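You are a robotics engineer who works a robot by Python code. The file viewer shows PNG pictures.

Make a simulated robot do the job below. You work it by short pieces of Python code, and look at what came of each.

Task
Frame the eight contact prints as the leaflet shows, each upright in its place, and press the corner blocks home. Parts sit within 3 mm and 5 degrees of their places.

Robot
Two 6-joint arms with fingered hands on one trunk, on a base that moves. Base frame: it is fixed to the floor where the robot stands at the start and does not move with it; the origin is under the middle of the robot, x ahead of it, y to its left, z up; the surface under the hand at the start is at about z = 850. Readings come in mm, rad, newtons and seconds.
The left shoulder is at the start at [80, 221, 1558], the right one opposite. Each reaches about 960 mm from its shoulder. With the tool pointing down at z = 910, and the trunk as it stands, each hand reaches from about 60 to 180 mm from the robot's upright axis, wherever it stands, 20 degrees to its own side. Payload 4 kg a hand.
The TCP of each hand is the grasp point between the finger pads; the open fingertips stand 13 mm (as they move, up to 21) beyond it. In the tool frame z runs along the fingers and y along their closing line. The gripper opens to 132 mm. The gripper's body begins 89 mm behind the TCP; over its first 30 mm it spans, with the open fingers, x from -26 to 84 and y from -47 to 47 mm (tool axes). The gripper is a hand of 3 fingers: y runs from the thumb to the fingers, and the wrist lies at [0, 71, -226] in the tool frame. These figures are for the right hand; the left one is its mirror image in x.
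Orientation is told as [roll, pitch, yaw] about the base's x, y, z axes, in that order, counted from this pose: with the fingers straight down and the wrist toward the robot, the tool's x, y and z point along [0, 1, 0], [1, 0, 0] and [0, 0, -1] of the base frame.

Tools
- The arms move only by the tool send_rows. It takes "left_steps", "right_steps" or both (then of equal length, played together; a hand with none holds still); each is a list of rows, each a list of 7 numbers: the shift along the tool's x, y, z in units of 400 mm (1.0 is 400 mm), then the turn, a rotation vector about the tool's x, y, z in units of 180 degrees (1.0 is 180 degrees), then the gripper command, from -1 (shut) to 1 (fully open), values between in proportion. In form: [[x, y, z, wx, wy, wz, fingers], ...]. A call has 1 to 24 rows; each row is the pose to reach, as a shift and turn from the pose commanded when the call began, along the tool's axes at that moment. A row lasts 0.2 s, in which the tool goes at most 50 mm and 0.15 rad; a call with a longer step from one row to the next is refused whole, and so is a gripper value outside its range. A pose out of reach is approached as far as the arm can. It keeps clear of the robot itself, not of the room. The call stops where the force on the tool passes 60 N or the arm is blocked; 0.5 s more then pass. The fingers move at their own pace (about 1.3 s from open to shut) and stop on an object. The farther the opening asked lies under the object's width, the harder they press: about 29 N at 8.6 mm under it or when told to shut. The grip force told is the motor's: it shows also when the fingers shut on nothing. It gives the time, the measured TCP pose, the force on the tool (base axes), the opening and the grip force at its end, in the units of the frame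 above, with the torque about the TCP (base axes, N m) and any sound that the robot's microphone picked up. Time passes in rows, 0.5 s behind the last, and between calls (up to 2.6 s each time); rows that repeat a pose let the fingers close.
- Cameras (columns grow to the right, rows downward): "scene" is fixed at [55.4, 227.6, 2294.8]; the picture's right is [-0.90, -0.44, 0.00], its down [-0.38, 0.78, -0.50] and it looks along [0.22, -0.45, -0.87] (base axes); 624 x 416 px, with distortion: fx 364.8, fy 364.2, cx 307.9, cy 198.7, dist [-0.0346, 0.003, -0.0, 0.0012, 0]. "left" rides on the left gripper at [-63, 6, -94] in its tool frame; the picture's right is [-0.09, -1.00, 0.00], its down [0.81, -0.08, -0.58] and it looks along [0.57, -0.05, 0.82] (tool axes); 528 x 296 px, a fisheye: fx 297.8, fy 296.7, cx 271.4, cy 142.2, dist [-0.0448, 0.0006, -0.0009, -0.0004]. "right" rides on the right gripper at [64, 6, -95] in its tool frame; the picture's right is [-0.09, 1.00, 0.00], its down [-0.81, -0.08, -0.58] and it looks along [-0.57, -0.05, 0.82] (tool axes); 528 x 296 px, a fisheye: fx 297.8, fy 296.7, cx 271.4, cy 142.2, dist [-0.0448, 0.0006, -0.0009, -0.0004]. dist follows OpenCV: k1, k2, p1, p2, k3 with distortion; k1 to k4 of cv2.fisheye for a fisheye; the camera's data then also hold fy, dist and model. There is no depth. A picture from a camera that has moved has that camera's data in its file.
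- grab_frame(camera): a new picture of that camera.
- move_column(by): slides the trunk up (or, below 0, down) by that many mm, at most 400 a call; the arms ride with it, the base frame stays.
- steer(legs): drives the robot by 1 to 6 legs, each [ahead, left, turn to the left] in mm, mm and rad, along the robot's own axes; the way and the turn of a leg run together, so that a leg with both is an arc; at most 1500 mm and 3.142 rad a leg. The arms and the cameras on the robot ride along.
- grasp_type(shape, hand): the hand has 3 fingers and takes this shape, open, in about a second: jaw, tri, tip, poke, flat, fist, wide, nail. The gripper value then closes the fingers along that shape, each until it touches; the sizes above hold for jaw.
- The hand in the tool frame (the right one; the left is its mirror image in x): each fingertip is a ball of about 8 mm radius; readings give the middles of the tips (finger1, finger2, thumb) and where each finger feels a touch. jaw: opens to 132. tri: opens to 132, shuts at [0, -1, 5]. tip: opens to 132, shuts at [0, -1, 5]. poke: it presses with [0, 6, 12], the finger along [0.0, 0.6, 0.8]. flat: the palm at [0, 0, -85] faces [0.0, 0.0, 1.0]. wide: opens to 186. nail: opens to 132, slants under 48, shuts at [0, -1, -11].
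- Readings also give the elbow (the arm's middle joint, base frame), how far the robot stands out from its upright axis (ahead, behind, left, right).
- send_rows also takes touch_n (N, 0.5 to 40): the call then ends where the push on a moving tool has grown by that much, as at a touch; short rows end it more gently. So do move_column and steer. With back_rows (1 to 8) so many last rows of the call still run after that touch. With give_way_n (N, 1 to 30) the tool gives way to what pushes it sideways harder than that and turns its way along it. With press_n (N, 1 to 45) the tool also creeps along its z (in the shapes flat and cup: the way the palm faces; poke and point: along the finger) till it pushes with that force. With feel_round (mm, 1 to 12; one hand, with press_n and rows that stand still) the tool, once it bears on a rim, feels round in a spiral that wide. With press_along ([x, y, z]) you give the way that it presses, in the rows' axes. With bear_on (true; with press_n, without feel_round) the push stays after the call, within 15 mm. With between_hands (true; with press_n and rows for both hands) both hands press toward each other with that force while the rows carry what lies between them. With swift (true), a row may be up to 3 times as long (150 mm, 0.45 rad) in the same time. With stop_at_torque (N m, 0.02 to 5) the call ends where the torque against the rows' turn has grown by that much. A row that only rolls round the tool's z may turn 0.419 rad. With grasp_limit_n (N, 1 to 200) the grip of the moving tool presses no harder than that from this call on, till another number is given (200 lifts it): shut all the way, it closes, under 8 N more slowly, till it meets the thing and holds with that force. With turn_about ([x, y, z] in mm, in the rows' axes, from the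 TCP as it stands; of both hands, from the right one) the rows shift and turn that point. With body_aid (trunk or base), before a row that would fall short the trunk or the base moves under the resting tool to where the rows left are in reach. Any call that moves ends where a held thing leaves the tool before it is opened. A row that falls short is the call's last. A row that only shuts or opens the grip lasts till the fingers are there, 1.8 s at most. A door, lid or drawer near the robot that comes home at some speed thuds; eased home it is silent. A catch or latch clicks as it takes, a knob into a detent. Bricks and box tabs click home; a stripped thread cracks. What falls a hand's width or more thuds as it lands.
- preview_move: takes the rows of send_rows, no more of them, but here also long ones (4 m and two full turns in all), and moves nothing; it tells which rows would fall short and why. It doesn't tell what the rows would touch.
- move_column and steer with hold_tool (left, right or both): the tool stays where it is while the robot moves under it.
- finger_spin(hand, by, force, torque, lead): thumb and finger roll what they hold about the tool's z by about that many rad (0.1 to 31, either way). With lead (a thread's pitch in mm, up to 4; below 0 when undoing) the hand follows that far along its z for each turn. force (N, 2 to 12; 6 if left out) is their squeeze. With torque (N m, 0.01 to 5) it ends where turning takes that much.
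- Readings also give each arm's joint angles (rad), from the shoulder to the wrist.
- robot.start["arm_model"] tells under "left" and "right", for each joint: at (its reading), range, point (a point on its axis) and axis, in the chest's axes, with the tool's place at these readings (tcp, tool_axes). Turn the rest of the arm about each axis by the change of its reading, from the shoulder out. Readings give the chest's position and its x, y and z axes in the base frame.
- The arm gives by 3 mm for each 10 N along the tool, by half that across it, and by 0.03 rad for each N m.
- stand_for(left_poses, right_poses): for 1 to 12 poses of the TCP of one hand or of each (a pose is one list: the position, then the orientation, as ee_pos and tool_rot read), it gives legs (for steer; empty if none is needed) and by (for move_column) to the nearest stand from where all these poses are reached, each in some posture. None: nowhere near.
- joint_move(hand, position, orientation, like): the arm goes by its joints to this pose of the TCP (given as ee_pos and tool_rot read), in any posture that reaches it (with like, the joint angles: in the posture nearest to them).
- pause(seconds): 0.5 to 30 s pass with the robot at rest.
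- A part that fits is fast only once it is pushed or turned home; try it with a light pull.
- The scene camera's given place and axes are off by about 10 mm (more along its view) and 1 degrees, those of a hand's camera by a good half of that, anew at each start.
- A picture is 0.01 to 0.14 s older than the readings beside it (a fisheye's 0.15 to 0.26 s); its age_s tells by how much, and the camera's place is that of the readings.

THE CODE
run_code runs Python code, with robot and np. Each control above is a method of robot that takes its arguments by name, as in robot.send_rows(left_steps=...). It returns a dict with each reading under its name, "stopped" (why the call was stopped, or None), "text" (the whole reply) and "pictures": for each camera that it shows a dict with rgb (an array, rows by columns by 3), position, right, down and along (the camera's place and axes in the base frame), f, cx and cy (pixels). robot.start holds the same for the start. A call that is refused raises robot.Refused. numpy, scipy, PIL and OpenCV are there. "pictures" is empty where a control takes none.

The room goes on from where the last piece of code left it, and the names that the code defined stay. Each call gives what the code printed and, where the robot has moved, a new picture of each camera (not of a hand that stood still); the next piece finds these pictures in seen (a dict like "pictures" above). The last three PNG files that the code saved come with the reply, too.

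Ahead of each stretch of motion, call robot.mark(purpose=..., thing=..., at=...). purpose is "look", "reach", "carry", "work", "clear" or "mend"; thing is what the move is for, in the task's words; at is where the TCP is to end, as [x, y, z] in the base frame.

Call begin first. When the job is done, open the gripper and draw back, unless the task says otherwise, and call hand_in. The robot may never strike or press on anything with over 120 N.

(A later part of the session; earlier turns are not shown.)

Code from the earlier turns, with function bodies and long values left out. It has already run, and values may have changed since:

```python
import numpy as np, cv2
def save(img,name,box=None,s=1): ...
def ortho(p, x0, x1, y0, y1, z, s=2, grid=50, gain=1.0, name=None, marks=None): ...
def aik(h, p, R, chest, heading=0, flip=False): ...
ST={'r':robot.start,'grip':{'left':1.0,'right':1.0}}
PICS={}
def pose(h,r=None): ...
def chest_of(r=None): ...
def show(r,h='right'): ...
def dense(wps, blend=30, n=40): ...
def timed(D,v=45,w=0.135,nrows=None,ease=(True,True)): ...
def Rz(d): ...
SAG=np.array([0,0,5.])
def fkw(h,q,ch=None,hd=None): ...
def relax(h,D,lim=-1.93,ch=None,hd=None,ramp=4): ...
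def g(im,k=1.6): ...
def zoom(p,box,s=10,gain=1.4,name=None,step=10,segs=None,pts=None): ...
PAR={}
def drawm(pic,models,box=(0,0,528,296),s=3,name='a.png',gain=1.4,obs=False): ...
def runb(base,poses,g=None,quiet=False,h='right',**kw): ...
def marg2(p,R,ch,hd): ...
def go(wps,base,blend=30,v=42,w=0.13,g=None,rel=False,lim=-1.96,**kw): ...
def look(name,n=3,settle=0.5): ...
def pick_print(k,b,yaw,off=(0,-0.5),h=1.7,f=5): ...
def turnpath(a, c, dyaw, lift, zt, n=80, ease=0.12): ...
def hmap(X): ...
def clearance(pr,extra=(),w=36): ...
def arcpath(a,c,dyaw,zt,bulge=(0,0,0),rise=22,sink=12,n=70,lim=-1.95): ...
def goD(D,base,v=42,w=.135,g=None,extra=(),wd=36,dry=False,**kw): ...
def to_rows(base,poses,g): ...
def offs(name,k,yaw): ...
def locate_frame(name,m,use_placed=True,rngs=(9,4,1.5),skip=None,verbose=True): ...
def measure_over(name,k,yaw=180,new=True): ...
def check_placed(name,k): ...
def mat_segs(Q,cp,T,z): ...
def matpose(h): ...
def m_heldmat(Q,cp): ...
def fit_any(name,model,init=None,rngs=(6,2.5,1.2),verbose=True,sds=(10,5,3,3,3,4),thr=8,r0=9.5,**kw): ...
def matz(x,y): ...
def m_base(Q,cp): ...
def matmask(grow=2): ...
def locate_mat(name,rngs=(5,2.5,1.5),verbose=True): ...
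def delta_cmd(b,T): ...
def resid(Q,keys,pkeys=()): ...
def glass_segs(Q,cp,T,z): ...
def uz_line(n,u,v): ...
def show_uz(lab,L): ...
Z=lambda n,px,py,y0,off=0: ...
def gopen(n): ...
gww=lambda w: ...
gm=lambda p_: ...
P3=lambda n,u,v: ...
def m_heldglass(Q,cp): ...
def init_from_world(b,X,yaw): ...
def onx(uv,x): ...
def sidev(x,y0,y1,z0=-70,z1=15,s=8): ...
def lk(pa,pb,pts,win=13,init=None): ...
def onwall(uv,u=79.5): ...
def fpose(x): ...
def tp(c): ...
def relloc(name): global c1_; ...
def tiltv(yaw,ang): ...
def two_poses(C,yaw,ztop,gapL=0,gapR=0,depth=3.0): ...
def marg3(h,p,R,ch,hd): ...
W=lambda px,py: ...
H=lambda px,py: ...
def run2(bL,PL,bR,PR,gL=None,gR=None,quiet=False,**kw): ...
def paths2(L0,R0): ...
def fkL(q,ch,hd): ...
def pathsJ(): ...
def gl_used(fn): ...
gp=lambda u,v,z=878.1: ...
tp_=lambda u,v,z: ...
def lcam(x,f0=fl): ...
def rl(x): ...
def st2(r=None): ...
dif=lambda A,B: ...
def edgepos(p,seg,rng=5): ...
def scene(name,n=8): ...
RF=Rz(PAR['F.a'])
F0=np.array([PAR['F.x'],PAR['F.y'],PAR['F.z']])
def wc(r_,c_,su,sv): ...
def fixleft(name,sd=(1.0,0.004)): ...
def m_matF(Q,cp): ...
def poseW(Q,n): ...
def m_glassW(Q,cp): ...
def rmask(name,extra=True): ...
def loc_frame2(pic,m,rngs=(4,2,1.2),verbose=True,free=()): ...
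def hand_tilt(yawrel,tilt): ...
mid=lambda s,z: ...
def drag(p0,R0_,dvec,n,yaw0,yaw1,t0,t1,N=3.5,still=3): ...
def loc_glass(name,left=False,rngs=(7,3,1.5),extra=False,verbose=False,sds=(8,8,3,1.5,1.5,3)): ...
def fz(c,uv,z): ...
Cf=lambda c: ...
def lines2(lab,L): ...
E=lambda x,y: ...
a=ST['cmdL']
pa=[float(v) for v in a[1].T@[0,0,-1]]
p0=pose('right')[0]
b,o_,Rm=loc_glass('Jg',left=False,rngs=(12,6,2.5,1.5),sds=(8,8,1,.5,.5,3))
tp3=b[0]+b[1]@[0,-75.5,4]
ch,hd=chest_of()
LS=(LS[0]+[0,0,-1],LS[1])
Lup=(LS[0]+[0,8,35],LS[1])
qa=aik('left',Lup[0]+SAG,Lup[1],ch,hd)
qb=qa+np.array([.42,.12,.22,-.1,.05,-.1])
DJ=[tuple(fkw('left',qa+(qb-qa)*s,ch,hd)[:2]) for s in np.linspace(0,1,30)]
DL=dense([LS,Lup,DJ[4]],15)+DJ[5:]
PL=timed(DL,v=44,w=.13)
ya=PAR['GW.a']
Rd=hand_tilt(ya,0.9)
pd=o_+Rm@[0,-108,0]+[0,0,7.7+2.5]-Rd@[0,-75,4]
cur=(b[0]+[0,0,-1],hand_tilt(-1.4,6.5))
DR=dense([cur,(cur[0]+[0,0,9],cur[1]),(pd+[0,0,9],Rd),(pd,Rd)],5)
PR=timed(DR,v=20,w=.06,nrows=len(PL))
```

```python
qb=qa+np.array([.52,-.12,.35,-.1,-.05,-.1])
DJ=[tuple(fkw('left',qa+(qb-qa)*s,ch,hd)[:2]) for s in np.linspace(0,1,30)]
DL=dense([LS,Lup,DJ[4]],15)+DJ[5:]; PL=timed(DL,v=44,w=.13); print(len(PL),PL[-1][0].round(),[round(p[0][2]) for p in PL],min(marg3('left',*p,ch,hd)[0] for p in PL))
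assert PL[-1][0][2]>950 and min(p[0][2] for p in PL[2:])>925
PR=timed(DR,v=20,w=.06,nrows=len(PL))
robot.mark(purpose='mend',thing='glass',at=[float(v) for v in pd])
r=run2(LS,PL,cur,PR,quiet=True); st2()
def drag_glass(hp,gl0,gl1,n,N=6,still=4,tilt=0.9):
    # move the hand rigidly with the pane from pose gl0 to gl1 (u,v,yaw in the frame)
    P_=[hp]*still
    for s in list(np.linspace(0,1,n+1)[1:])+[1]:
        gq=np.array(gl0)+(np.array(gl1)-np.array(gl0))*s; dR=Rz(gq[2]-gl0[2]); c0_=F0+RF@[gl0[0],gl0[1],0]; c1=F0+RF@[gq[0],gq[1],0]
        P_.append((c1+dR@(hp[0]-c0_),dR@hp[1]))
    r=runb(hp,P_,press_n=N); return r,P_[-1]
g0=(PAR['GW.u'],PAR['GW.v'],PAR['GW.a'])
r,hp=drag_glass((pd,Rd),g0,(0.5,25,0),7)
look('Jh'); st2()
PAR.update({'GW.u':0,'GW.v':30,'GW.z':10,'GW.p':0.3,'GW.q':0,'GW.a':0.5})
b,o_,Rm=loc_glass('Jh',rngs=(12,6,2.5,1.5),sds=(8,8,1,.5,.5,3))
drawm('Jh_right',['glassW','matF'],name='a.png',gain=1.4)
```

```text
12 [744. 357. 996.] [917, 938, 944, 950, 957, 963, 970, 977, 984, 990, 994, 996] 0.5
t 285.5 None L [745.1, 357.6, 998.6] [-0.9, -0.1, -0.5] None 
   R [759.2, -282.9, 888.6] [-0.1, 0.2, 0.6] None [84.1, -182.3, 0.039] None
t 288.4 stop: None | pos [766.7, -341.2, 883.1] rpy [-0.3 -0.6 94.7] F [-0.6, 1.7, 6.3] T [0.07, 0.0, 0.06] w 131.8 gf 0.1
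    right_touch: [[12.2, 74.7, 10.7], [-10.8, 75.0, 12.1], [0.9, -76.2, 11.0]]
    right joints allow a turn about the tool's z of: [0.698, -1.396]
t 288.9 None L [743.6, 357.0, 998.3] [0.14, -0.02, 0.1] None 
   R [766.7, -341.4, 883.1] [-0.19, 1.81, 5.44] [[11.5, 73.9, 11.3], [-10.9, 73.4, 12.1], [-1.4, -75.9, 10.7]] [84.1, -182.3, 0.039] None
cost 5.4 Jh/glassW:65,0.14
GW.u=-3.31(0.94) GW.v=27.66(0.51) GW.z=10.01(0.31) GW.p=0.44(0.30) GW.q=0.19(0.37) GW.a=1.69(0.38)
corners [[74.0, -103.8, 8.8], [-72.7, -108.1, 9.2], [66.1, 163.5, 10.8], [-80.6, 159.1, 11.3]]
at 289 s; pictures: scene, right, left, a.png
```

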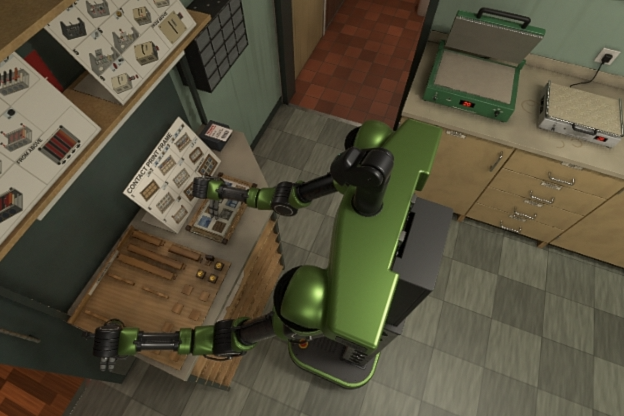

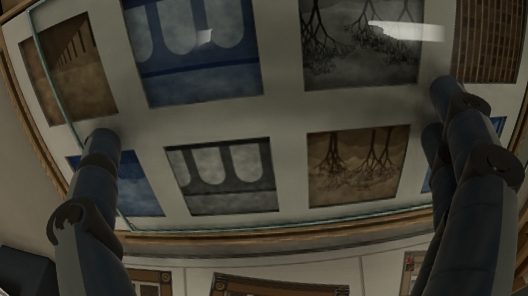

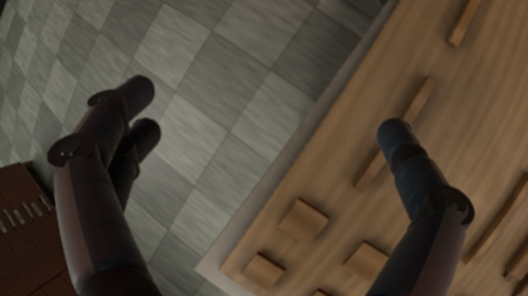

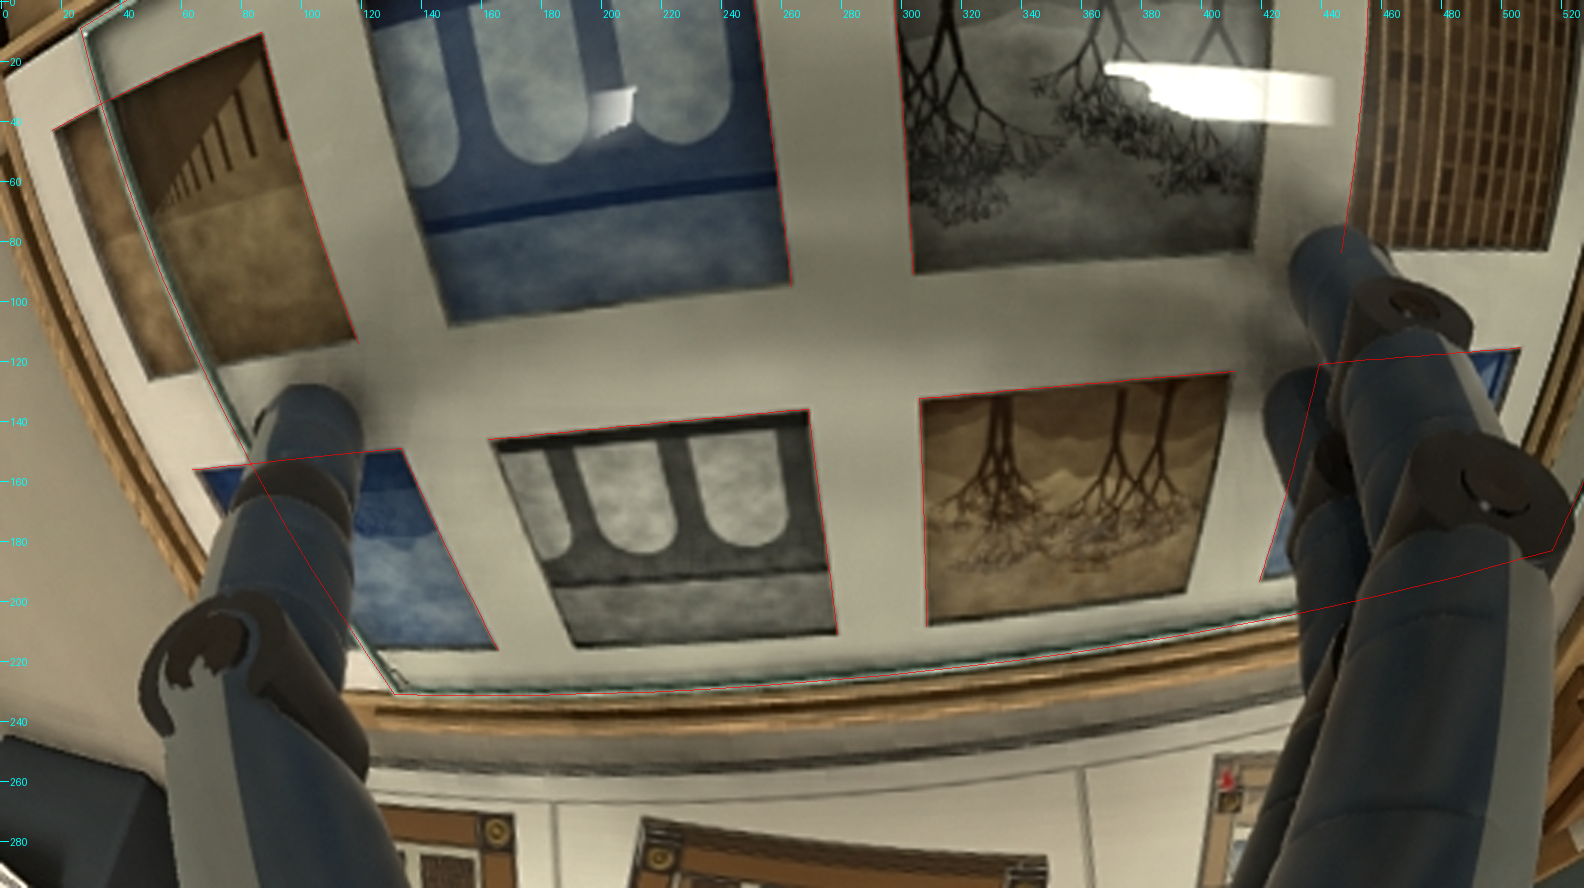

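```python
hp=(b[0].copy(),hp[1]); g0=(PAR['GW.u'],PAR['GW.v'],PAR['GW.a'])
robot.mark(purpose='carry',thing='glass',at=[float(v) for v in hp[0]+RF@[4,-16,0]])
r,hp=drag_glass(hp,g0,(1.2,11,-0.5),4,still=0)
look('Ji'); st2()
PAR.update({'GW.u':0,'GW.v':12,'GW.z':9.5,'GW.p':0.35,'GW.q':0,'GW.a':0.2})
b,o_,Rm=loc_glass('Ji',rngs=(6,2.5,1.5),sds=(8,8,.7,.3,.3,3))
drawm('Ji_right',['glassW'],name='a.png',gain=1.4)
```

```text
t 290.5 stop: None | pos [772.7, -358.0, 883.8] rpy [-0.4 -0.7 92.5] F [-1.0, 0.3, 5.3] T [0.08, 0.05, 0.06] w 131.0 gf 0.1
    right_touch: [[11.7, 72.9, 12.5], [-11.9, 74.8, 12.1], [-0.5, -75.1, 12.1]]
    right joints allow a turn about the tool's z of: [0.698, -1.396]
t 291.0 None L [743.5, 357.2, 998.1] [-0.02, 0.17, -0.12] None 
   R [772.7, -358.1, 884.2] [-0.55, 0.81, 5.87] [[11.7, 73.4, 12.5], [-10.9, 72.5, 13.2], [0.0, -75.1, 12.6]] [84.1, -182.3, 0.039] None
cost 8.2 Ji/glassW:65,0.14
GW.u=0.13(0.59) GW.v=13.27(0.31) GW.z=9.87(0.23) GW.p=0.06(0.19) GW.q=-0.19(0.23) GW.a=0.06(0.24)
corners [[73.7, -120.4, 10.0], [-73.1, -120.5, 9.5], [73.4, 147.0, 10.2], [-73.4, 146.9, 9.8]]
at 291 s; pictures: scene, right, a.png
```

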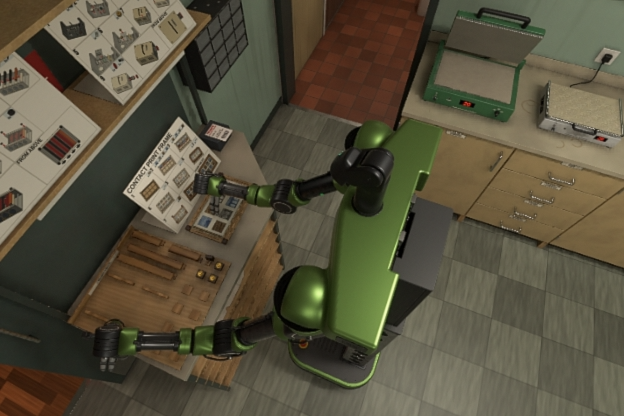

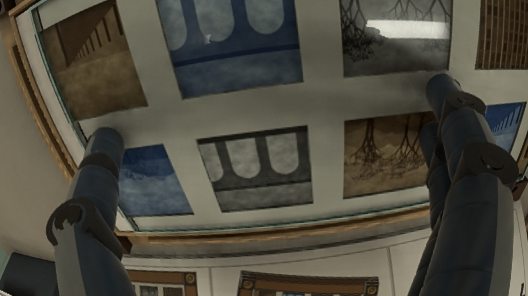

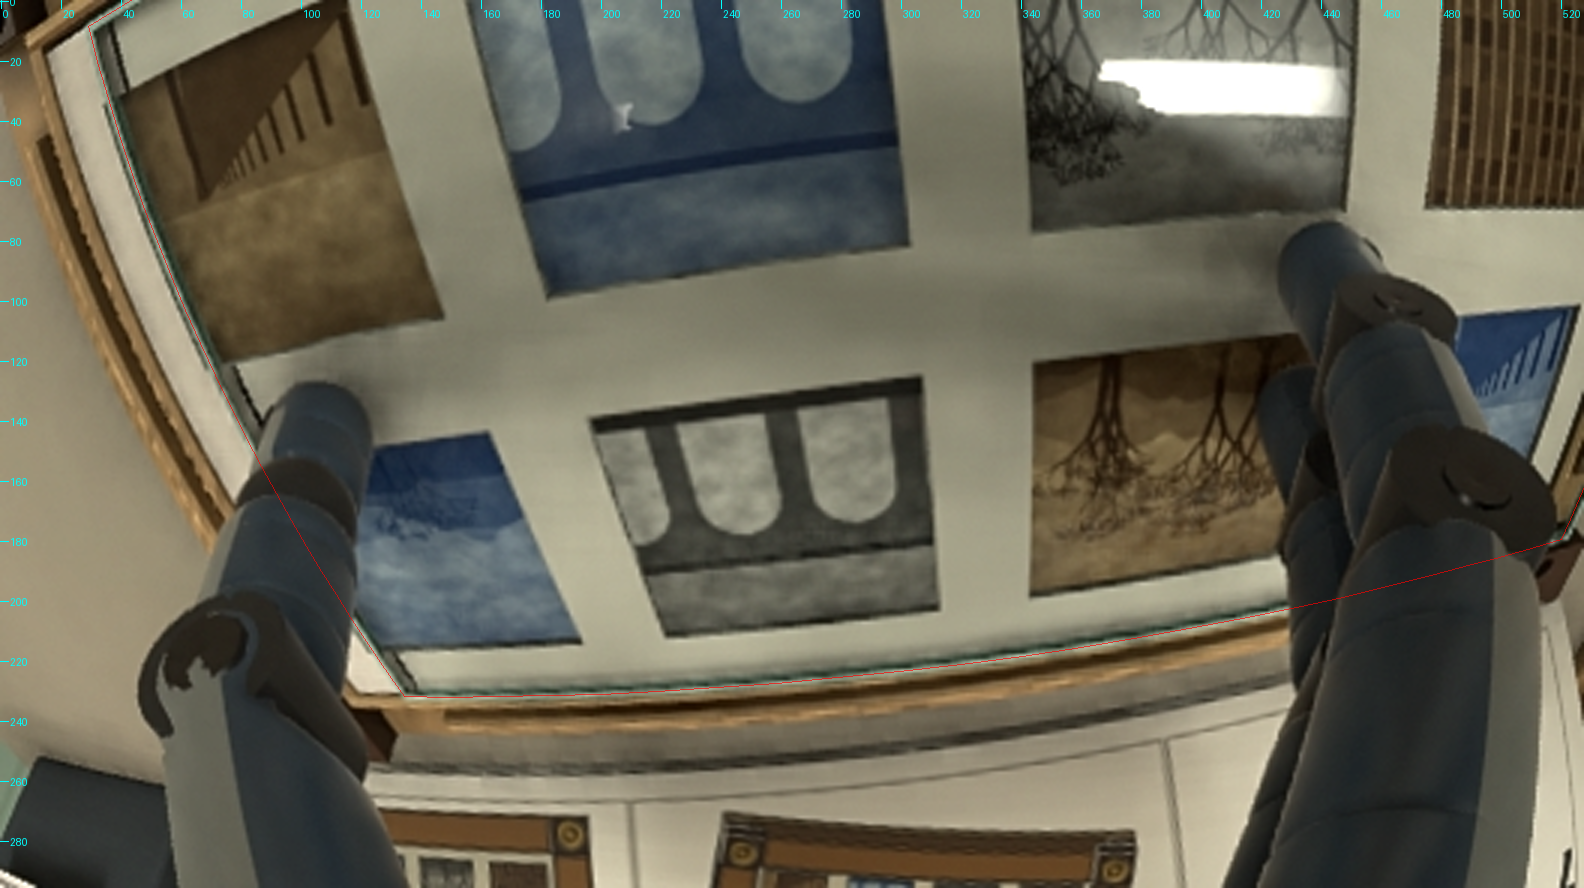

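```python
hp=(b[0].copy(),hp[1]); g0=(0,13.3,0)
robot.mark(purpose='carry',thing='glass',at=[float(v) for v in hp[0]+RF@[0,-15,0]])
r,hp=drag_glass(hp,g0,(0,-1.7,0),4,still=0,N=5)
look('Jj'); st2()
PAR.update({'GW.u':0,'GW.v':0,'GW.z':9.2,'GW.p':0.1,'GW.q':0,'GW.a':0.0})
b,o_,Rm=loc_glass('Jj',rngs=(4,2.5,1.5),sds=(3,3,1,.5,.5,1))
drawm('Jj_right',['glassW'],name='a.png',gain=1.4); save(g(PICS['Jj_right']['rgb'],1.5),'b.png',s=3)
```

```text
t 292.4 stop: None | pos [773.3, -373.7, 883.4] rpy [-0.5 -0.6 92.4] F [0.4, 1.0, 3.9] T [-0.08, 0.02, 0.04] w 131.8 gf 0.1
    right_touch: [[12.7, 74.7, 12.8], [-11.1, 73.6, 12.5], [-0.5, -74.1, 10.9]]
    right joints allow a turn about the tool's z of: [0.698, -1.396]
t 293.0 None L [743.7, 357.1, 998.2] [-0.26, 0.21, 0.08] None 
   R [773.3, -373.9, 883.4] [0.3, 1.31, 3.68] [[11.8, 73.7, 13.1], [-11.4, 74.2, 12.7], [0.4, -75.3, 10.8]] [84.1, -182.3, 0.039] None
cost 2.3 Jj/glassW:65,0.01
GW.u=-0.21(1.27) GW.v=-1.60(1.08) GW.z=9.34(0.88) GW.p=-0.12(0.28) GW.q=-0.10(0.36) GW.a=-0.07(0.35)
corners [[73.0, -135.4, 9.7], [-73.8, -135.2, 9.5], [73.3, 132.0, 9.2], [-73.5, 132.2, 9.0]]
at 293 s; pictures: scene, right, a.png, b.png
```

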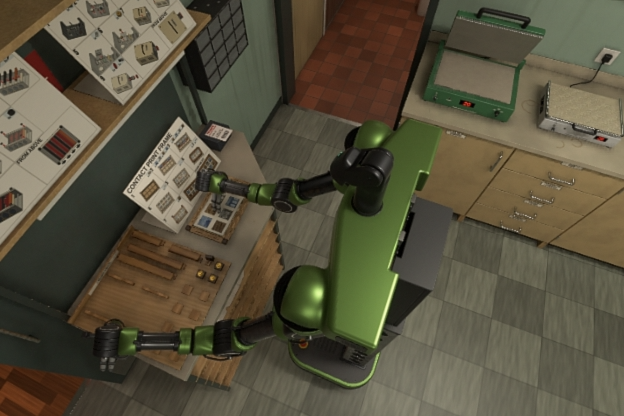

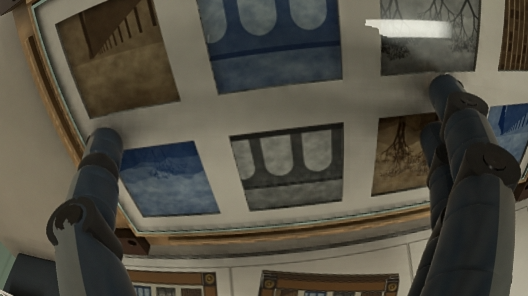

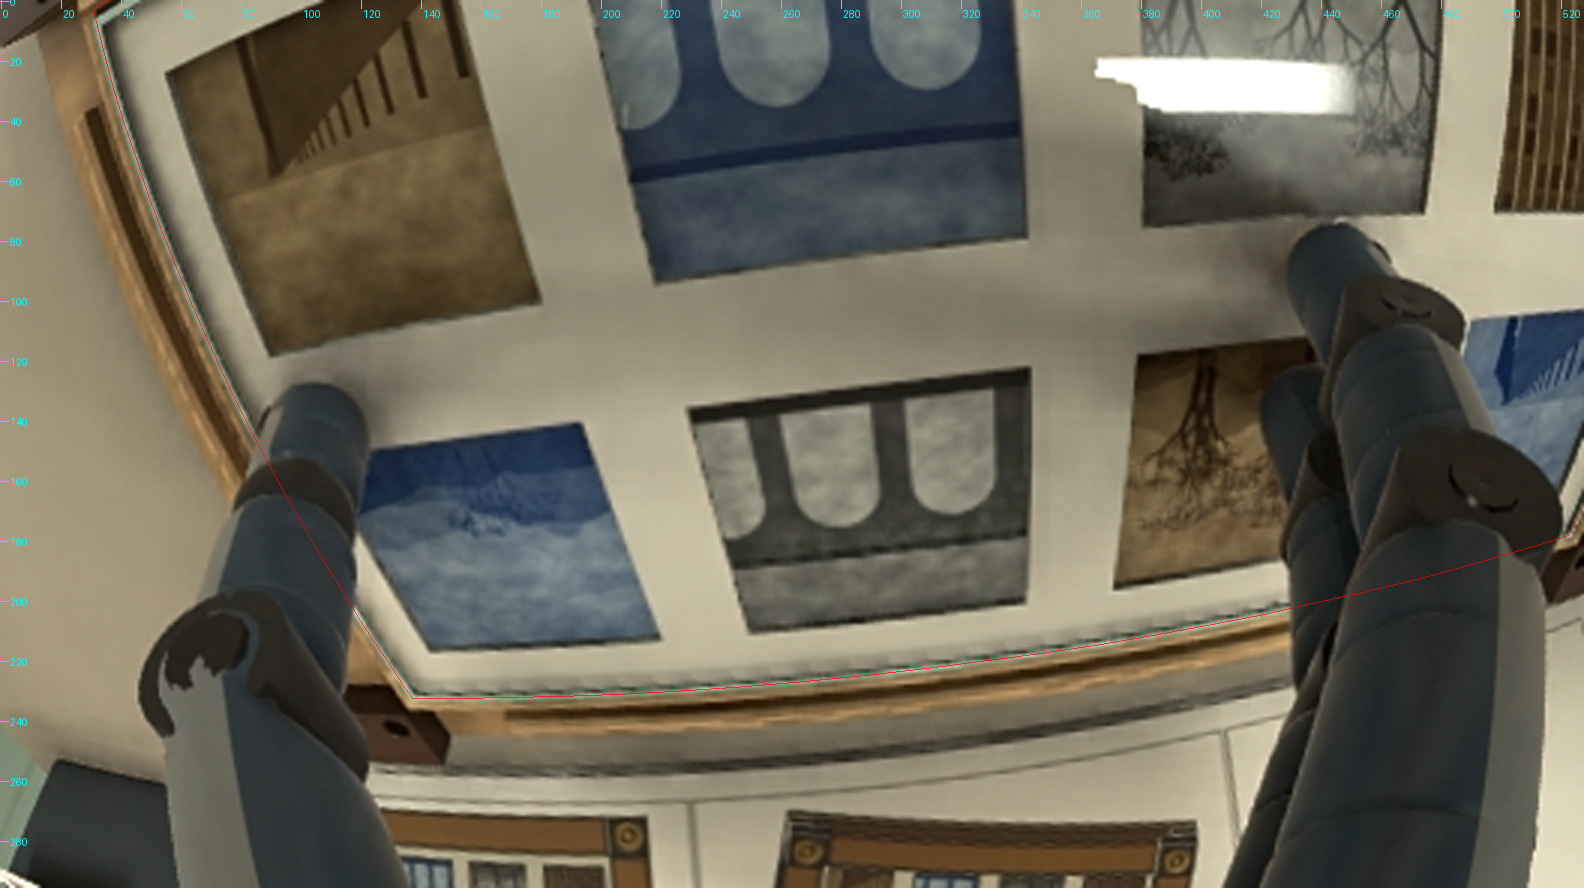

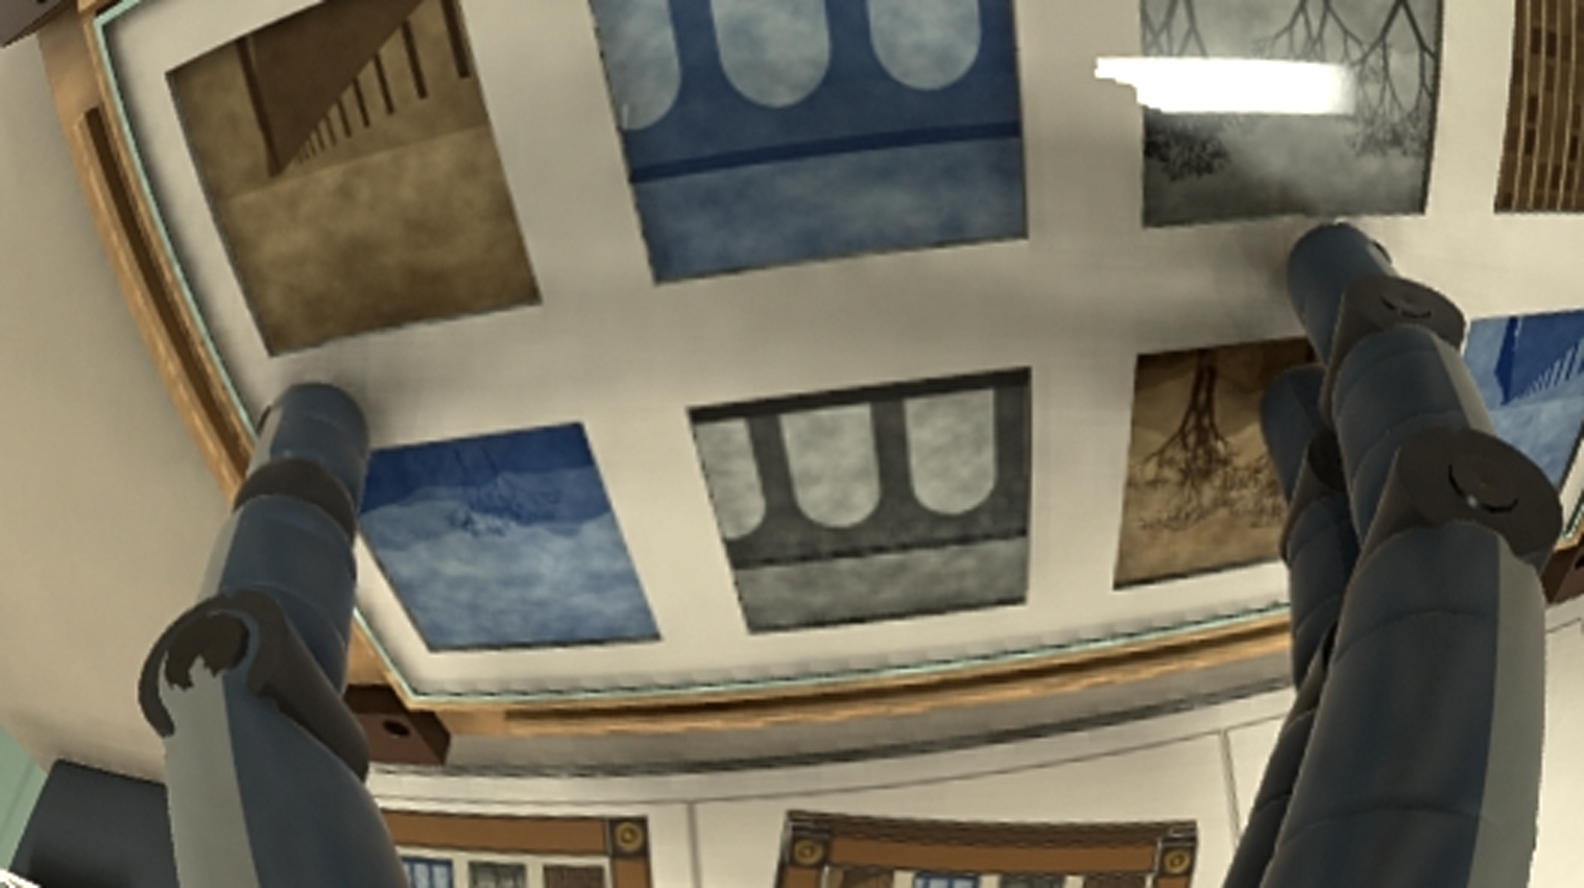

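```python
import inspect
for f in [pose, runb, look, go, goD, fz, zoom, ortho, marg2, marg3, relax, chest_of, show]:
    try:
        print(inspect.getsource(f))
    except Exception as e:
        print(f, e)
print(pose('right')); print(pose('left'))
print(ST.keys())
```

```text
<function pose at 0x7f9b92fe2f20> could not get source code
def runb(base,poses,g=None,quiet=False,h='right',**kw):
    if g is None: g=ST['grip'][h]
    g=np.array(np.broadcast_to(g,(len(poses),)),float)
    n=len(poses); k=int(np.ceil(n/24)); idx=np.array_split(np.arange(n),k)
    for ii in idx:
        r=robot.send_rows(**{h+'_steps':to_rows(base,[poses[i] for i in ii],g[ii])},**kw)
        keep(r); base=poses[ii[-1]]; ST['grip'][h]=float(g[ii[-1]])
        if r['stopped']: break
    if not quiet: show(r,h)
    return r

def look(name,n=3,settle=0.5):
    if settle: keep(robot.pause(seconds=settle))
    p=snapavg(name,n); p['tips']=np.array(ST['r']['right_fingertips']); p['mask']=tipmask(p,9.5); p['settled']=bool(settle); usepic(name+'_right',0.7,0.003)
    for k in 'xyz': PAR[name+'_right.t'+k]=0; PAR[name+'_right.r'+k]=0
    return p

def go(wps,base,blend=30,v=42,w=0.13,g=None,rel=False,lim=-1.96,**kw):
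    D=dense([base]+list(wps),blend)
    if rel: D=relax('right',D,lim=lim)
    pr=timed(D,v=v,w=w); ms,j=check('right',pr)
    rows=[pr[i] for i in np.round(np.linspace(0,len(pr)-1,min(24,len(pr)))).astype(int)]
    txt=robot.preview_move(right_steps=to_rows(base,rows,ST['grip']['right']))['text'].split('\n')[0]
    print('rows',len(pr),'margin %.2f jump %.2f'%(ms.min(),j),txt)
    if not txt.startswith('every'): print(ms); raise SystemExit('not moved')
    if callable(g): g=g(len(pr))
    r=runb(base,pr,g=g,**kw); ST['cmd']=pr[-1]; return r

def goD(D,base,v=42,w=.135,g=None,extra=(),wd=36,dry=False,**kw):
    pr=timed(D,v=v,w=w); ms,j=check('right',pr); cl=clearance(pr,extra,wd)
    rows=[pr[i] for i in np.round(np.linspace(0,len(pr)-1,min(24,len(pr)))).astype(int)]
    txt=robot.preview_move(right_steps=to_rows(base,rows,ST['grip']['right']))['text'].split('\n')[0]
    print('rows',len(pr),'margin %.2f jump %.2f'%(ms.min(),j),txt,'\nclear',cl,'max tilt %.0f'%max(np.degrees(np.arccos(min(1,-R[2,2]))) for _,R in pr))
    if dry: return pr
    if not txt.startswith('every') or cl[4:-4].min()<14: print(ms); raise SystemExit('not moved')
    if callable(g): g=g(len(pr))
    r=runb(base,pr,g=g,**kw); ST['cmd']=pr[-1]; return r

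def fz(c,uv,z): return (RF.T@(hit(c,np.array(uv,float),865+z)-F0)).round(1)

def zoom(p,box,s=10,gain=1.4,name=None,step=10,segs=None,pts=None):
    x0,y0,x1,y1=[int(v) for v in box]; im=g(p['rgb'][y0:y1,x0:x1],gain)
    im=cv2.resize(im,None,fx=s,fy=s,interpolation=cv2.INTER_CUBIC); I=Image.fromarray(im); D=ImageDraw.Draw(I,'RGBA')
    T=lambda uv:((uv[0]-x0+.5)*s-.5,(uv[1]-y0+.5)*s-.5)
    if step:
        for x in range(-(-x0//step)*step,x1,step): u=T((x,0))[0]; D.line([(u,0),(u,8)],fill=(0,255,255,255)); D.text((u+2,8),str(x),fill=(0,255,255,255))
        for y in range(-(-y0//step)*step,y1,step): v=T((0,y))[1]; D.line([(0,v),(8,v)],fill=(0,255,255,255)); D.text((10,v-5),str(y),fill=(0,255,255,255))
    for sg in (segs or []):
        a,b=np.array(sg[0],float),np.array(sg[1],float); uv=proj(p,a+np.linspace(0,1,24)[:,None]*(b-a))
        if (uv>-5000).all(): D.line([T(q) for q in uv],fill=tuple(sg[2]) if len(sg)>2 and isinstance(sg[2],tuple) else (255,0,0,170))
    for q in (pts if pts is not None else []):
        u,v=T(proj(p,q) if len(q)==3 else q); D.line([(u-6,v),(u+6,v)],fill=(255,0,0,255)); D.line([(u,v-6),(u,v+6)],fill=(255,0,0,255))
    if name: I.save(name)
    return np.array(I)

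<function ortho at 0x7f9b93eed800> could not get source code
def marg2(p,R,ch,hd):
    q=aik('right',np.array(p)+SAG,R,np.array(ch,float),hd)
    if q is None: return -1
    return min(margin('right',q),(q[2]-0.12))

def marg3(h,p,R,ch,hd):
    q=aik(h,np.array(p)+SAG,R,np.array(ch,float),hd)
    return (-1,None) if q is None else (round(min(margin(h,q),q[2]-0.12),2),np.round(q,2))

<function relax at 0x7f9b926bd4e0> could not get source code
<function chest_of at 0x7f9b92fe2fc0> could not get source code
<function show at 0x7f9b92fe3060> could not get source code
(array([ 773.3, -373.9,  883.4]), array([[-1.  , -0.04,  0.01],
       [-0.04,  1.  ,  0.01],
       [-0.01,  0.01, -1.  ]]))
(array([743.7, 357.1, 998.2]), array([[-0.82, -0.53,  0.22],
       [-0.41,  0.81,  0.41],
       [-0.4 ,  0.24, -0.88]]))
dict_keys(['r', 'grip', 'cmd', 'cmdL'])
at 293 s; pictures: none, as the robot has not moved
```

```python
b=pose('right')
p=b[0].copy(); 
robot.mark(purpose='clear',thing='glass',at=[float(p[0]),float(p[1]),965.])
zs=[4,10,22,40,60,75,82]
poses=[(p+np.array([0,0,z]),b[1]) for z in zs]
r=runb(b,poses,g=1.0)
ST['cmd']=poses[-1]
pk=look('Ka')
print(pose('right'))
save(g(pk['rgb'],1.3),'a.png') if False else None
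zoom(pk,(0,0,528,296),s=3,gain=1.3,name='a.png',step=20)
```

```text
t 294.9 stop: None | pos [773.2, -373.8, 963.6] rpy [-0.3 -0.8 92.3] F [0.6, 0.4, -0.1] T [0.01, 0.02, -0.05] w 131.3 gf 0.0
    right joints allow a turn about the tool's z of: [0.349, -1.396]
(array([ 773. , -373.8,  963.5]), array([[-1.  , -0.04,  0.  ],
       [-0.04,  1.  ,  0.01],
       [-0.  ,  0.01, -1.  ]]))
at 295 s; pictures: scene, right, a.png
```

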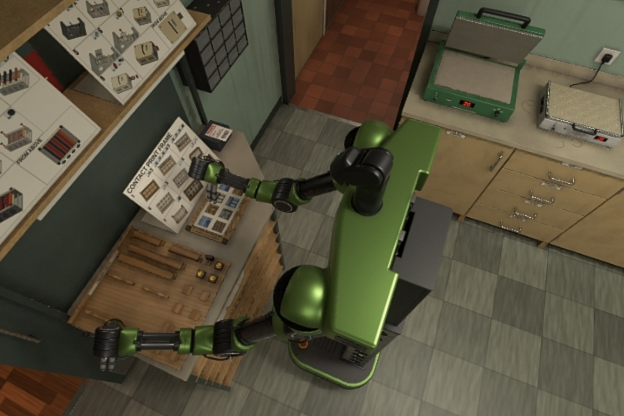

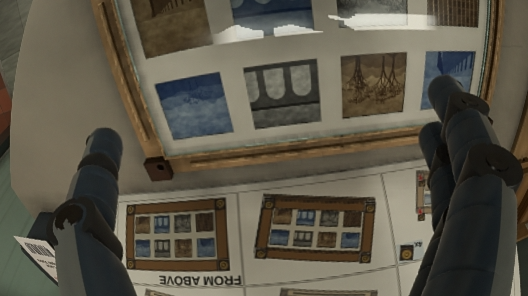

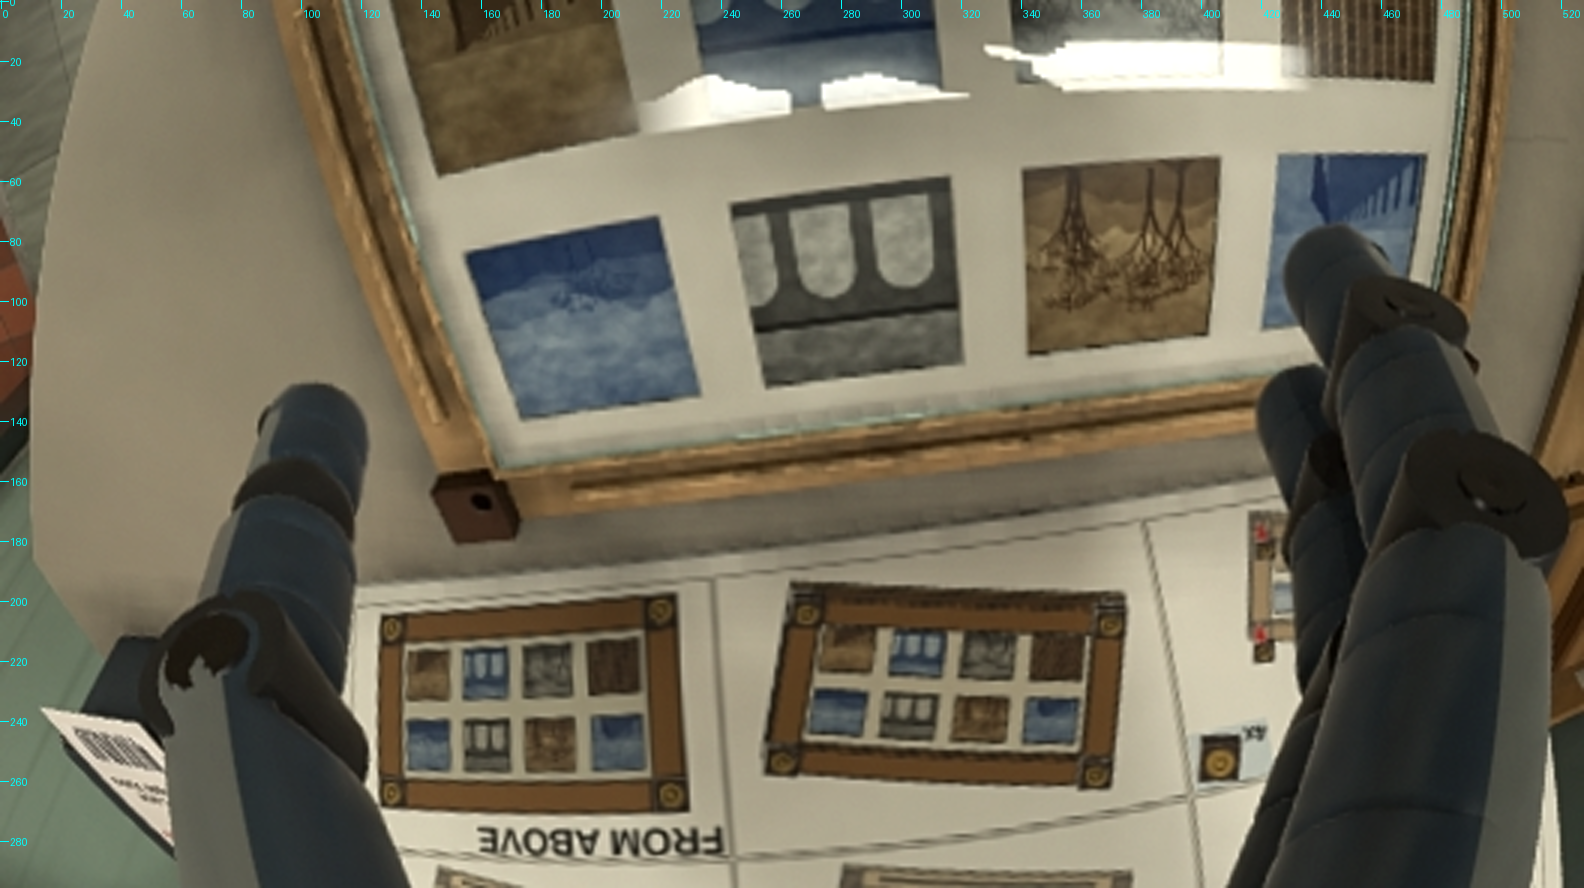

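```python
b,o_,Rm=loc_glass('Ka',verbose=True)
print(b[0], pose('right')[0])
print({k:round(v,2) for k,v in PAR.items() if k.startswith(('GW.','F.','B.'))})
drawm('Ka_right',['glassW','post','base'],box=(80,0,300,200),s=6,name='a.png')
drawm('Ka_right',['glassW','post','base'],box=(340,0,528,170),s=6,name='b.png')
```

```text
cost 75.5 Ka/matF:70,0.18 Ka/post:7,0.80 Ka/base:82,0.38

cost 5.5 Ka/glassW:53,0.09
GW.u=-1.08(0.36) GW.v=0.52(0.49) GW.z=10.08(0.24) GW.p=-0.58(0.32) GW.q=0.02(0.23) GW.a=-0.01(0.17)
corners [[72.3, -133.2, 11.4], [-74.5, -133.2, 11.5], [72.3, 134.2, 8.7], [-74.5, 134.2, 8.7]]
[ 771.31 -370.03  965.72] [ 773.  -373.8  963.5]
{'F.x': np.float64(763.61), 'F.y': np.float64(-332.81), 'F.a': np.float64(4.44), 'F.z': np.float64(864.98), 'F.hr': np.float64(2.05), 'F.su': np.float64(28.97), 'F.sv': np.float64(28.93), 'F.pu': np.float64(69.56), 'F.pv': np.float64(65.7), 'F.hu': np.float64(84.06), 'F.hv': np.float64(144.88), 'F.zp': np.float64(873.68), 'F.pi': np.float64(5.55), 'F.po': np.float64(15.44), 'GW.u': np.float64(-1.08), 'GW.v': np.float64(0.52), 'GW.z': np.float64(10.08), 'GW.p': np.float64(-0.58), 'GW.q': np.float64(0.02), 'GW.a': np.float64(-0.01)}
at 295 s; pictures: a.png, b.png
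```

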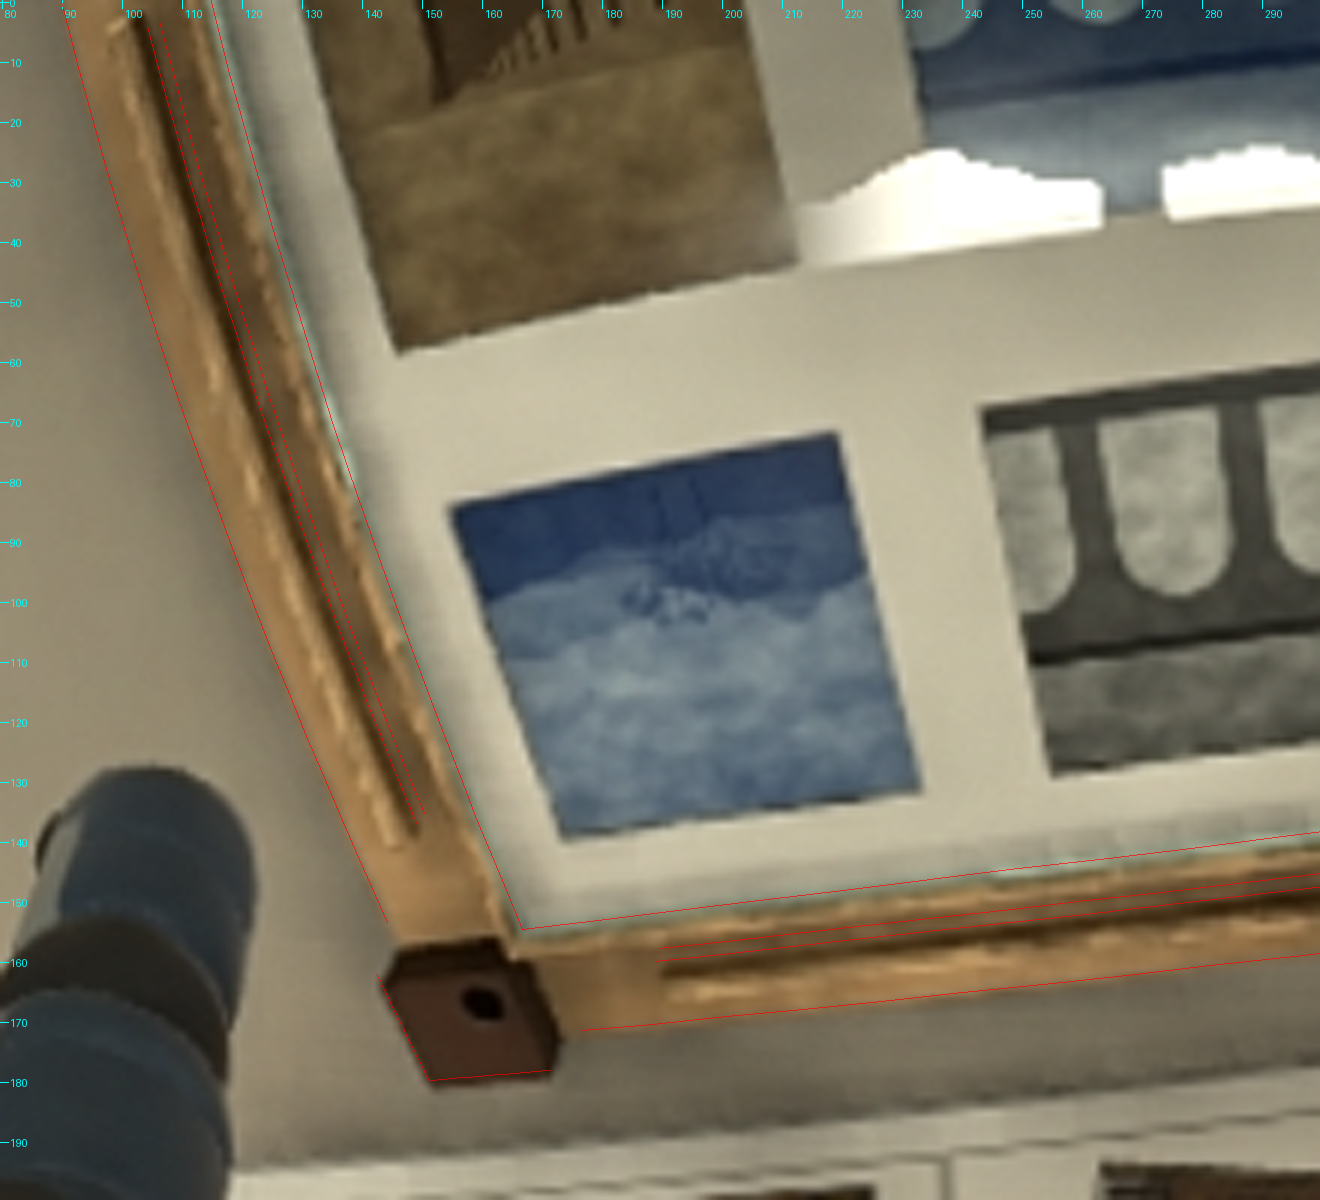

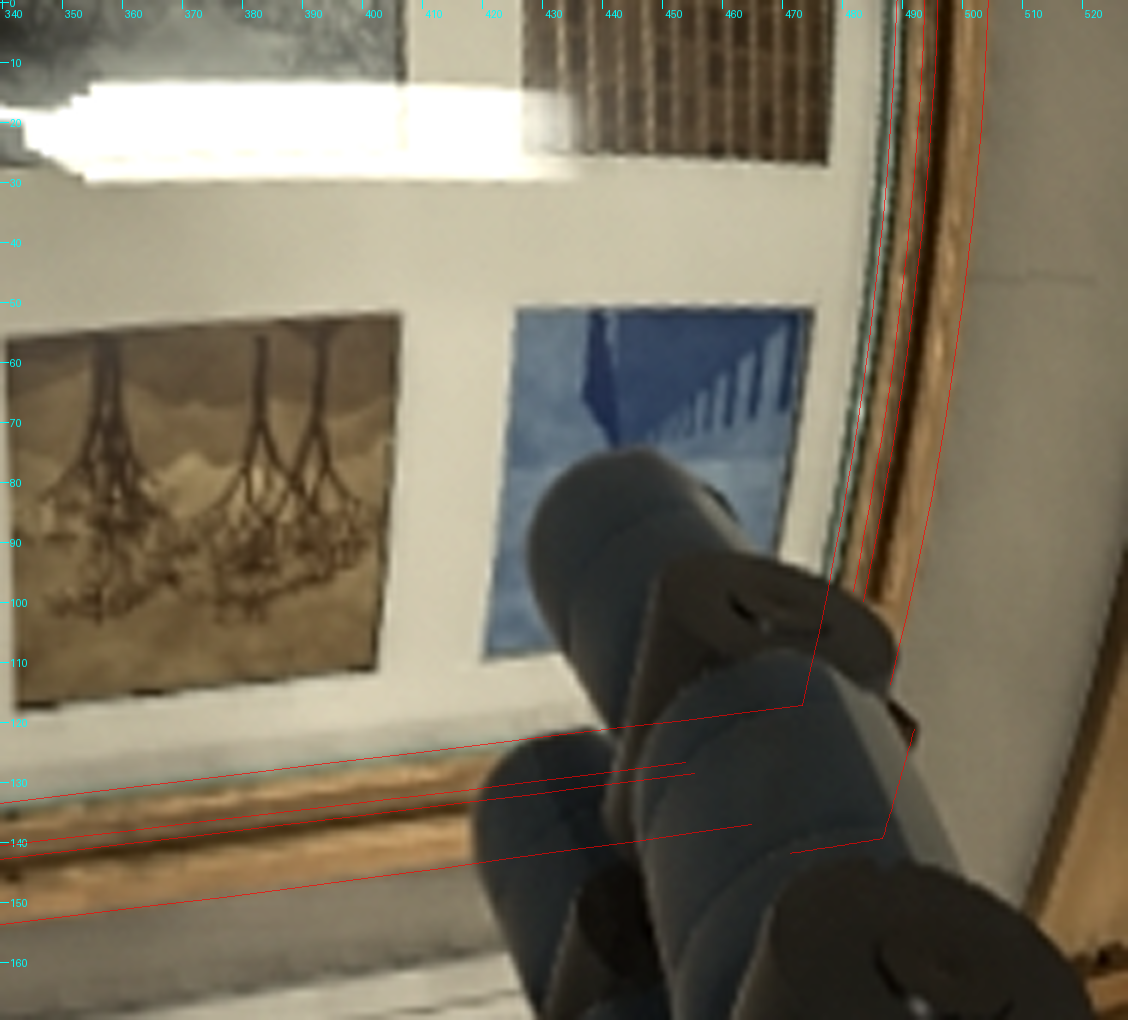

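```python
print({k:round(float(v),2) for k,v in PAR.items() if k.startswith(('MF.','R.','G.','M.'))})
pk=PICS['Ka_right']
zoom(pk,(130,105,215,185),s=14,gain=1.3,name='a.png')
zoom(pk,(85,0,165,80),s=14,gain=1.3,name='b.png')
zoom(pk,(450,0,528,90),s=12,gain=1.3,name='c.png')
```

```text
{'M.a': 5.82, 'M.z': 877.43, 'M.su': 73.75, 'M.sv': 134.46, 'M.w': 24.81, 'M.t': 1.8, 'M.x': 789.0, 'M.y': 201.12, 'R.ru': 74.28, 'R.rv': 135.01, 'R.rt': 3.21, 'R.rh': 7.81, 'R.tu': 87.3, 'R.tv': 148.3, 'R.tw': 1.5, 'R.th': 3.0, 'R.ou': 99.6, 'R.ov': 160.4, 'R.oh': 9.0, 'R.lu': 58.0, 'R.lv': 119.0, 'G.x': 947.44, 'G.y': 217.01, 'G.a': 5.92, 'G.z': 878.02, 'G.su': 72.73, 'G.sv': 133.0, 'MF.u': 0.2, 'MF.v': 0.54, 'MF.a': 0.3, 'MF.z': 7.29}
at 295 s; pictures: a.png, b.png, c.png
```

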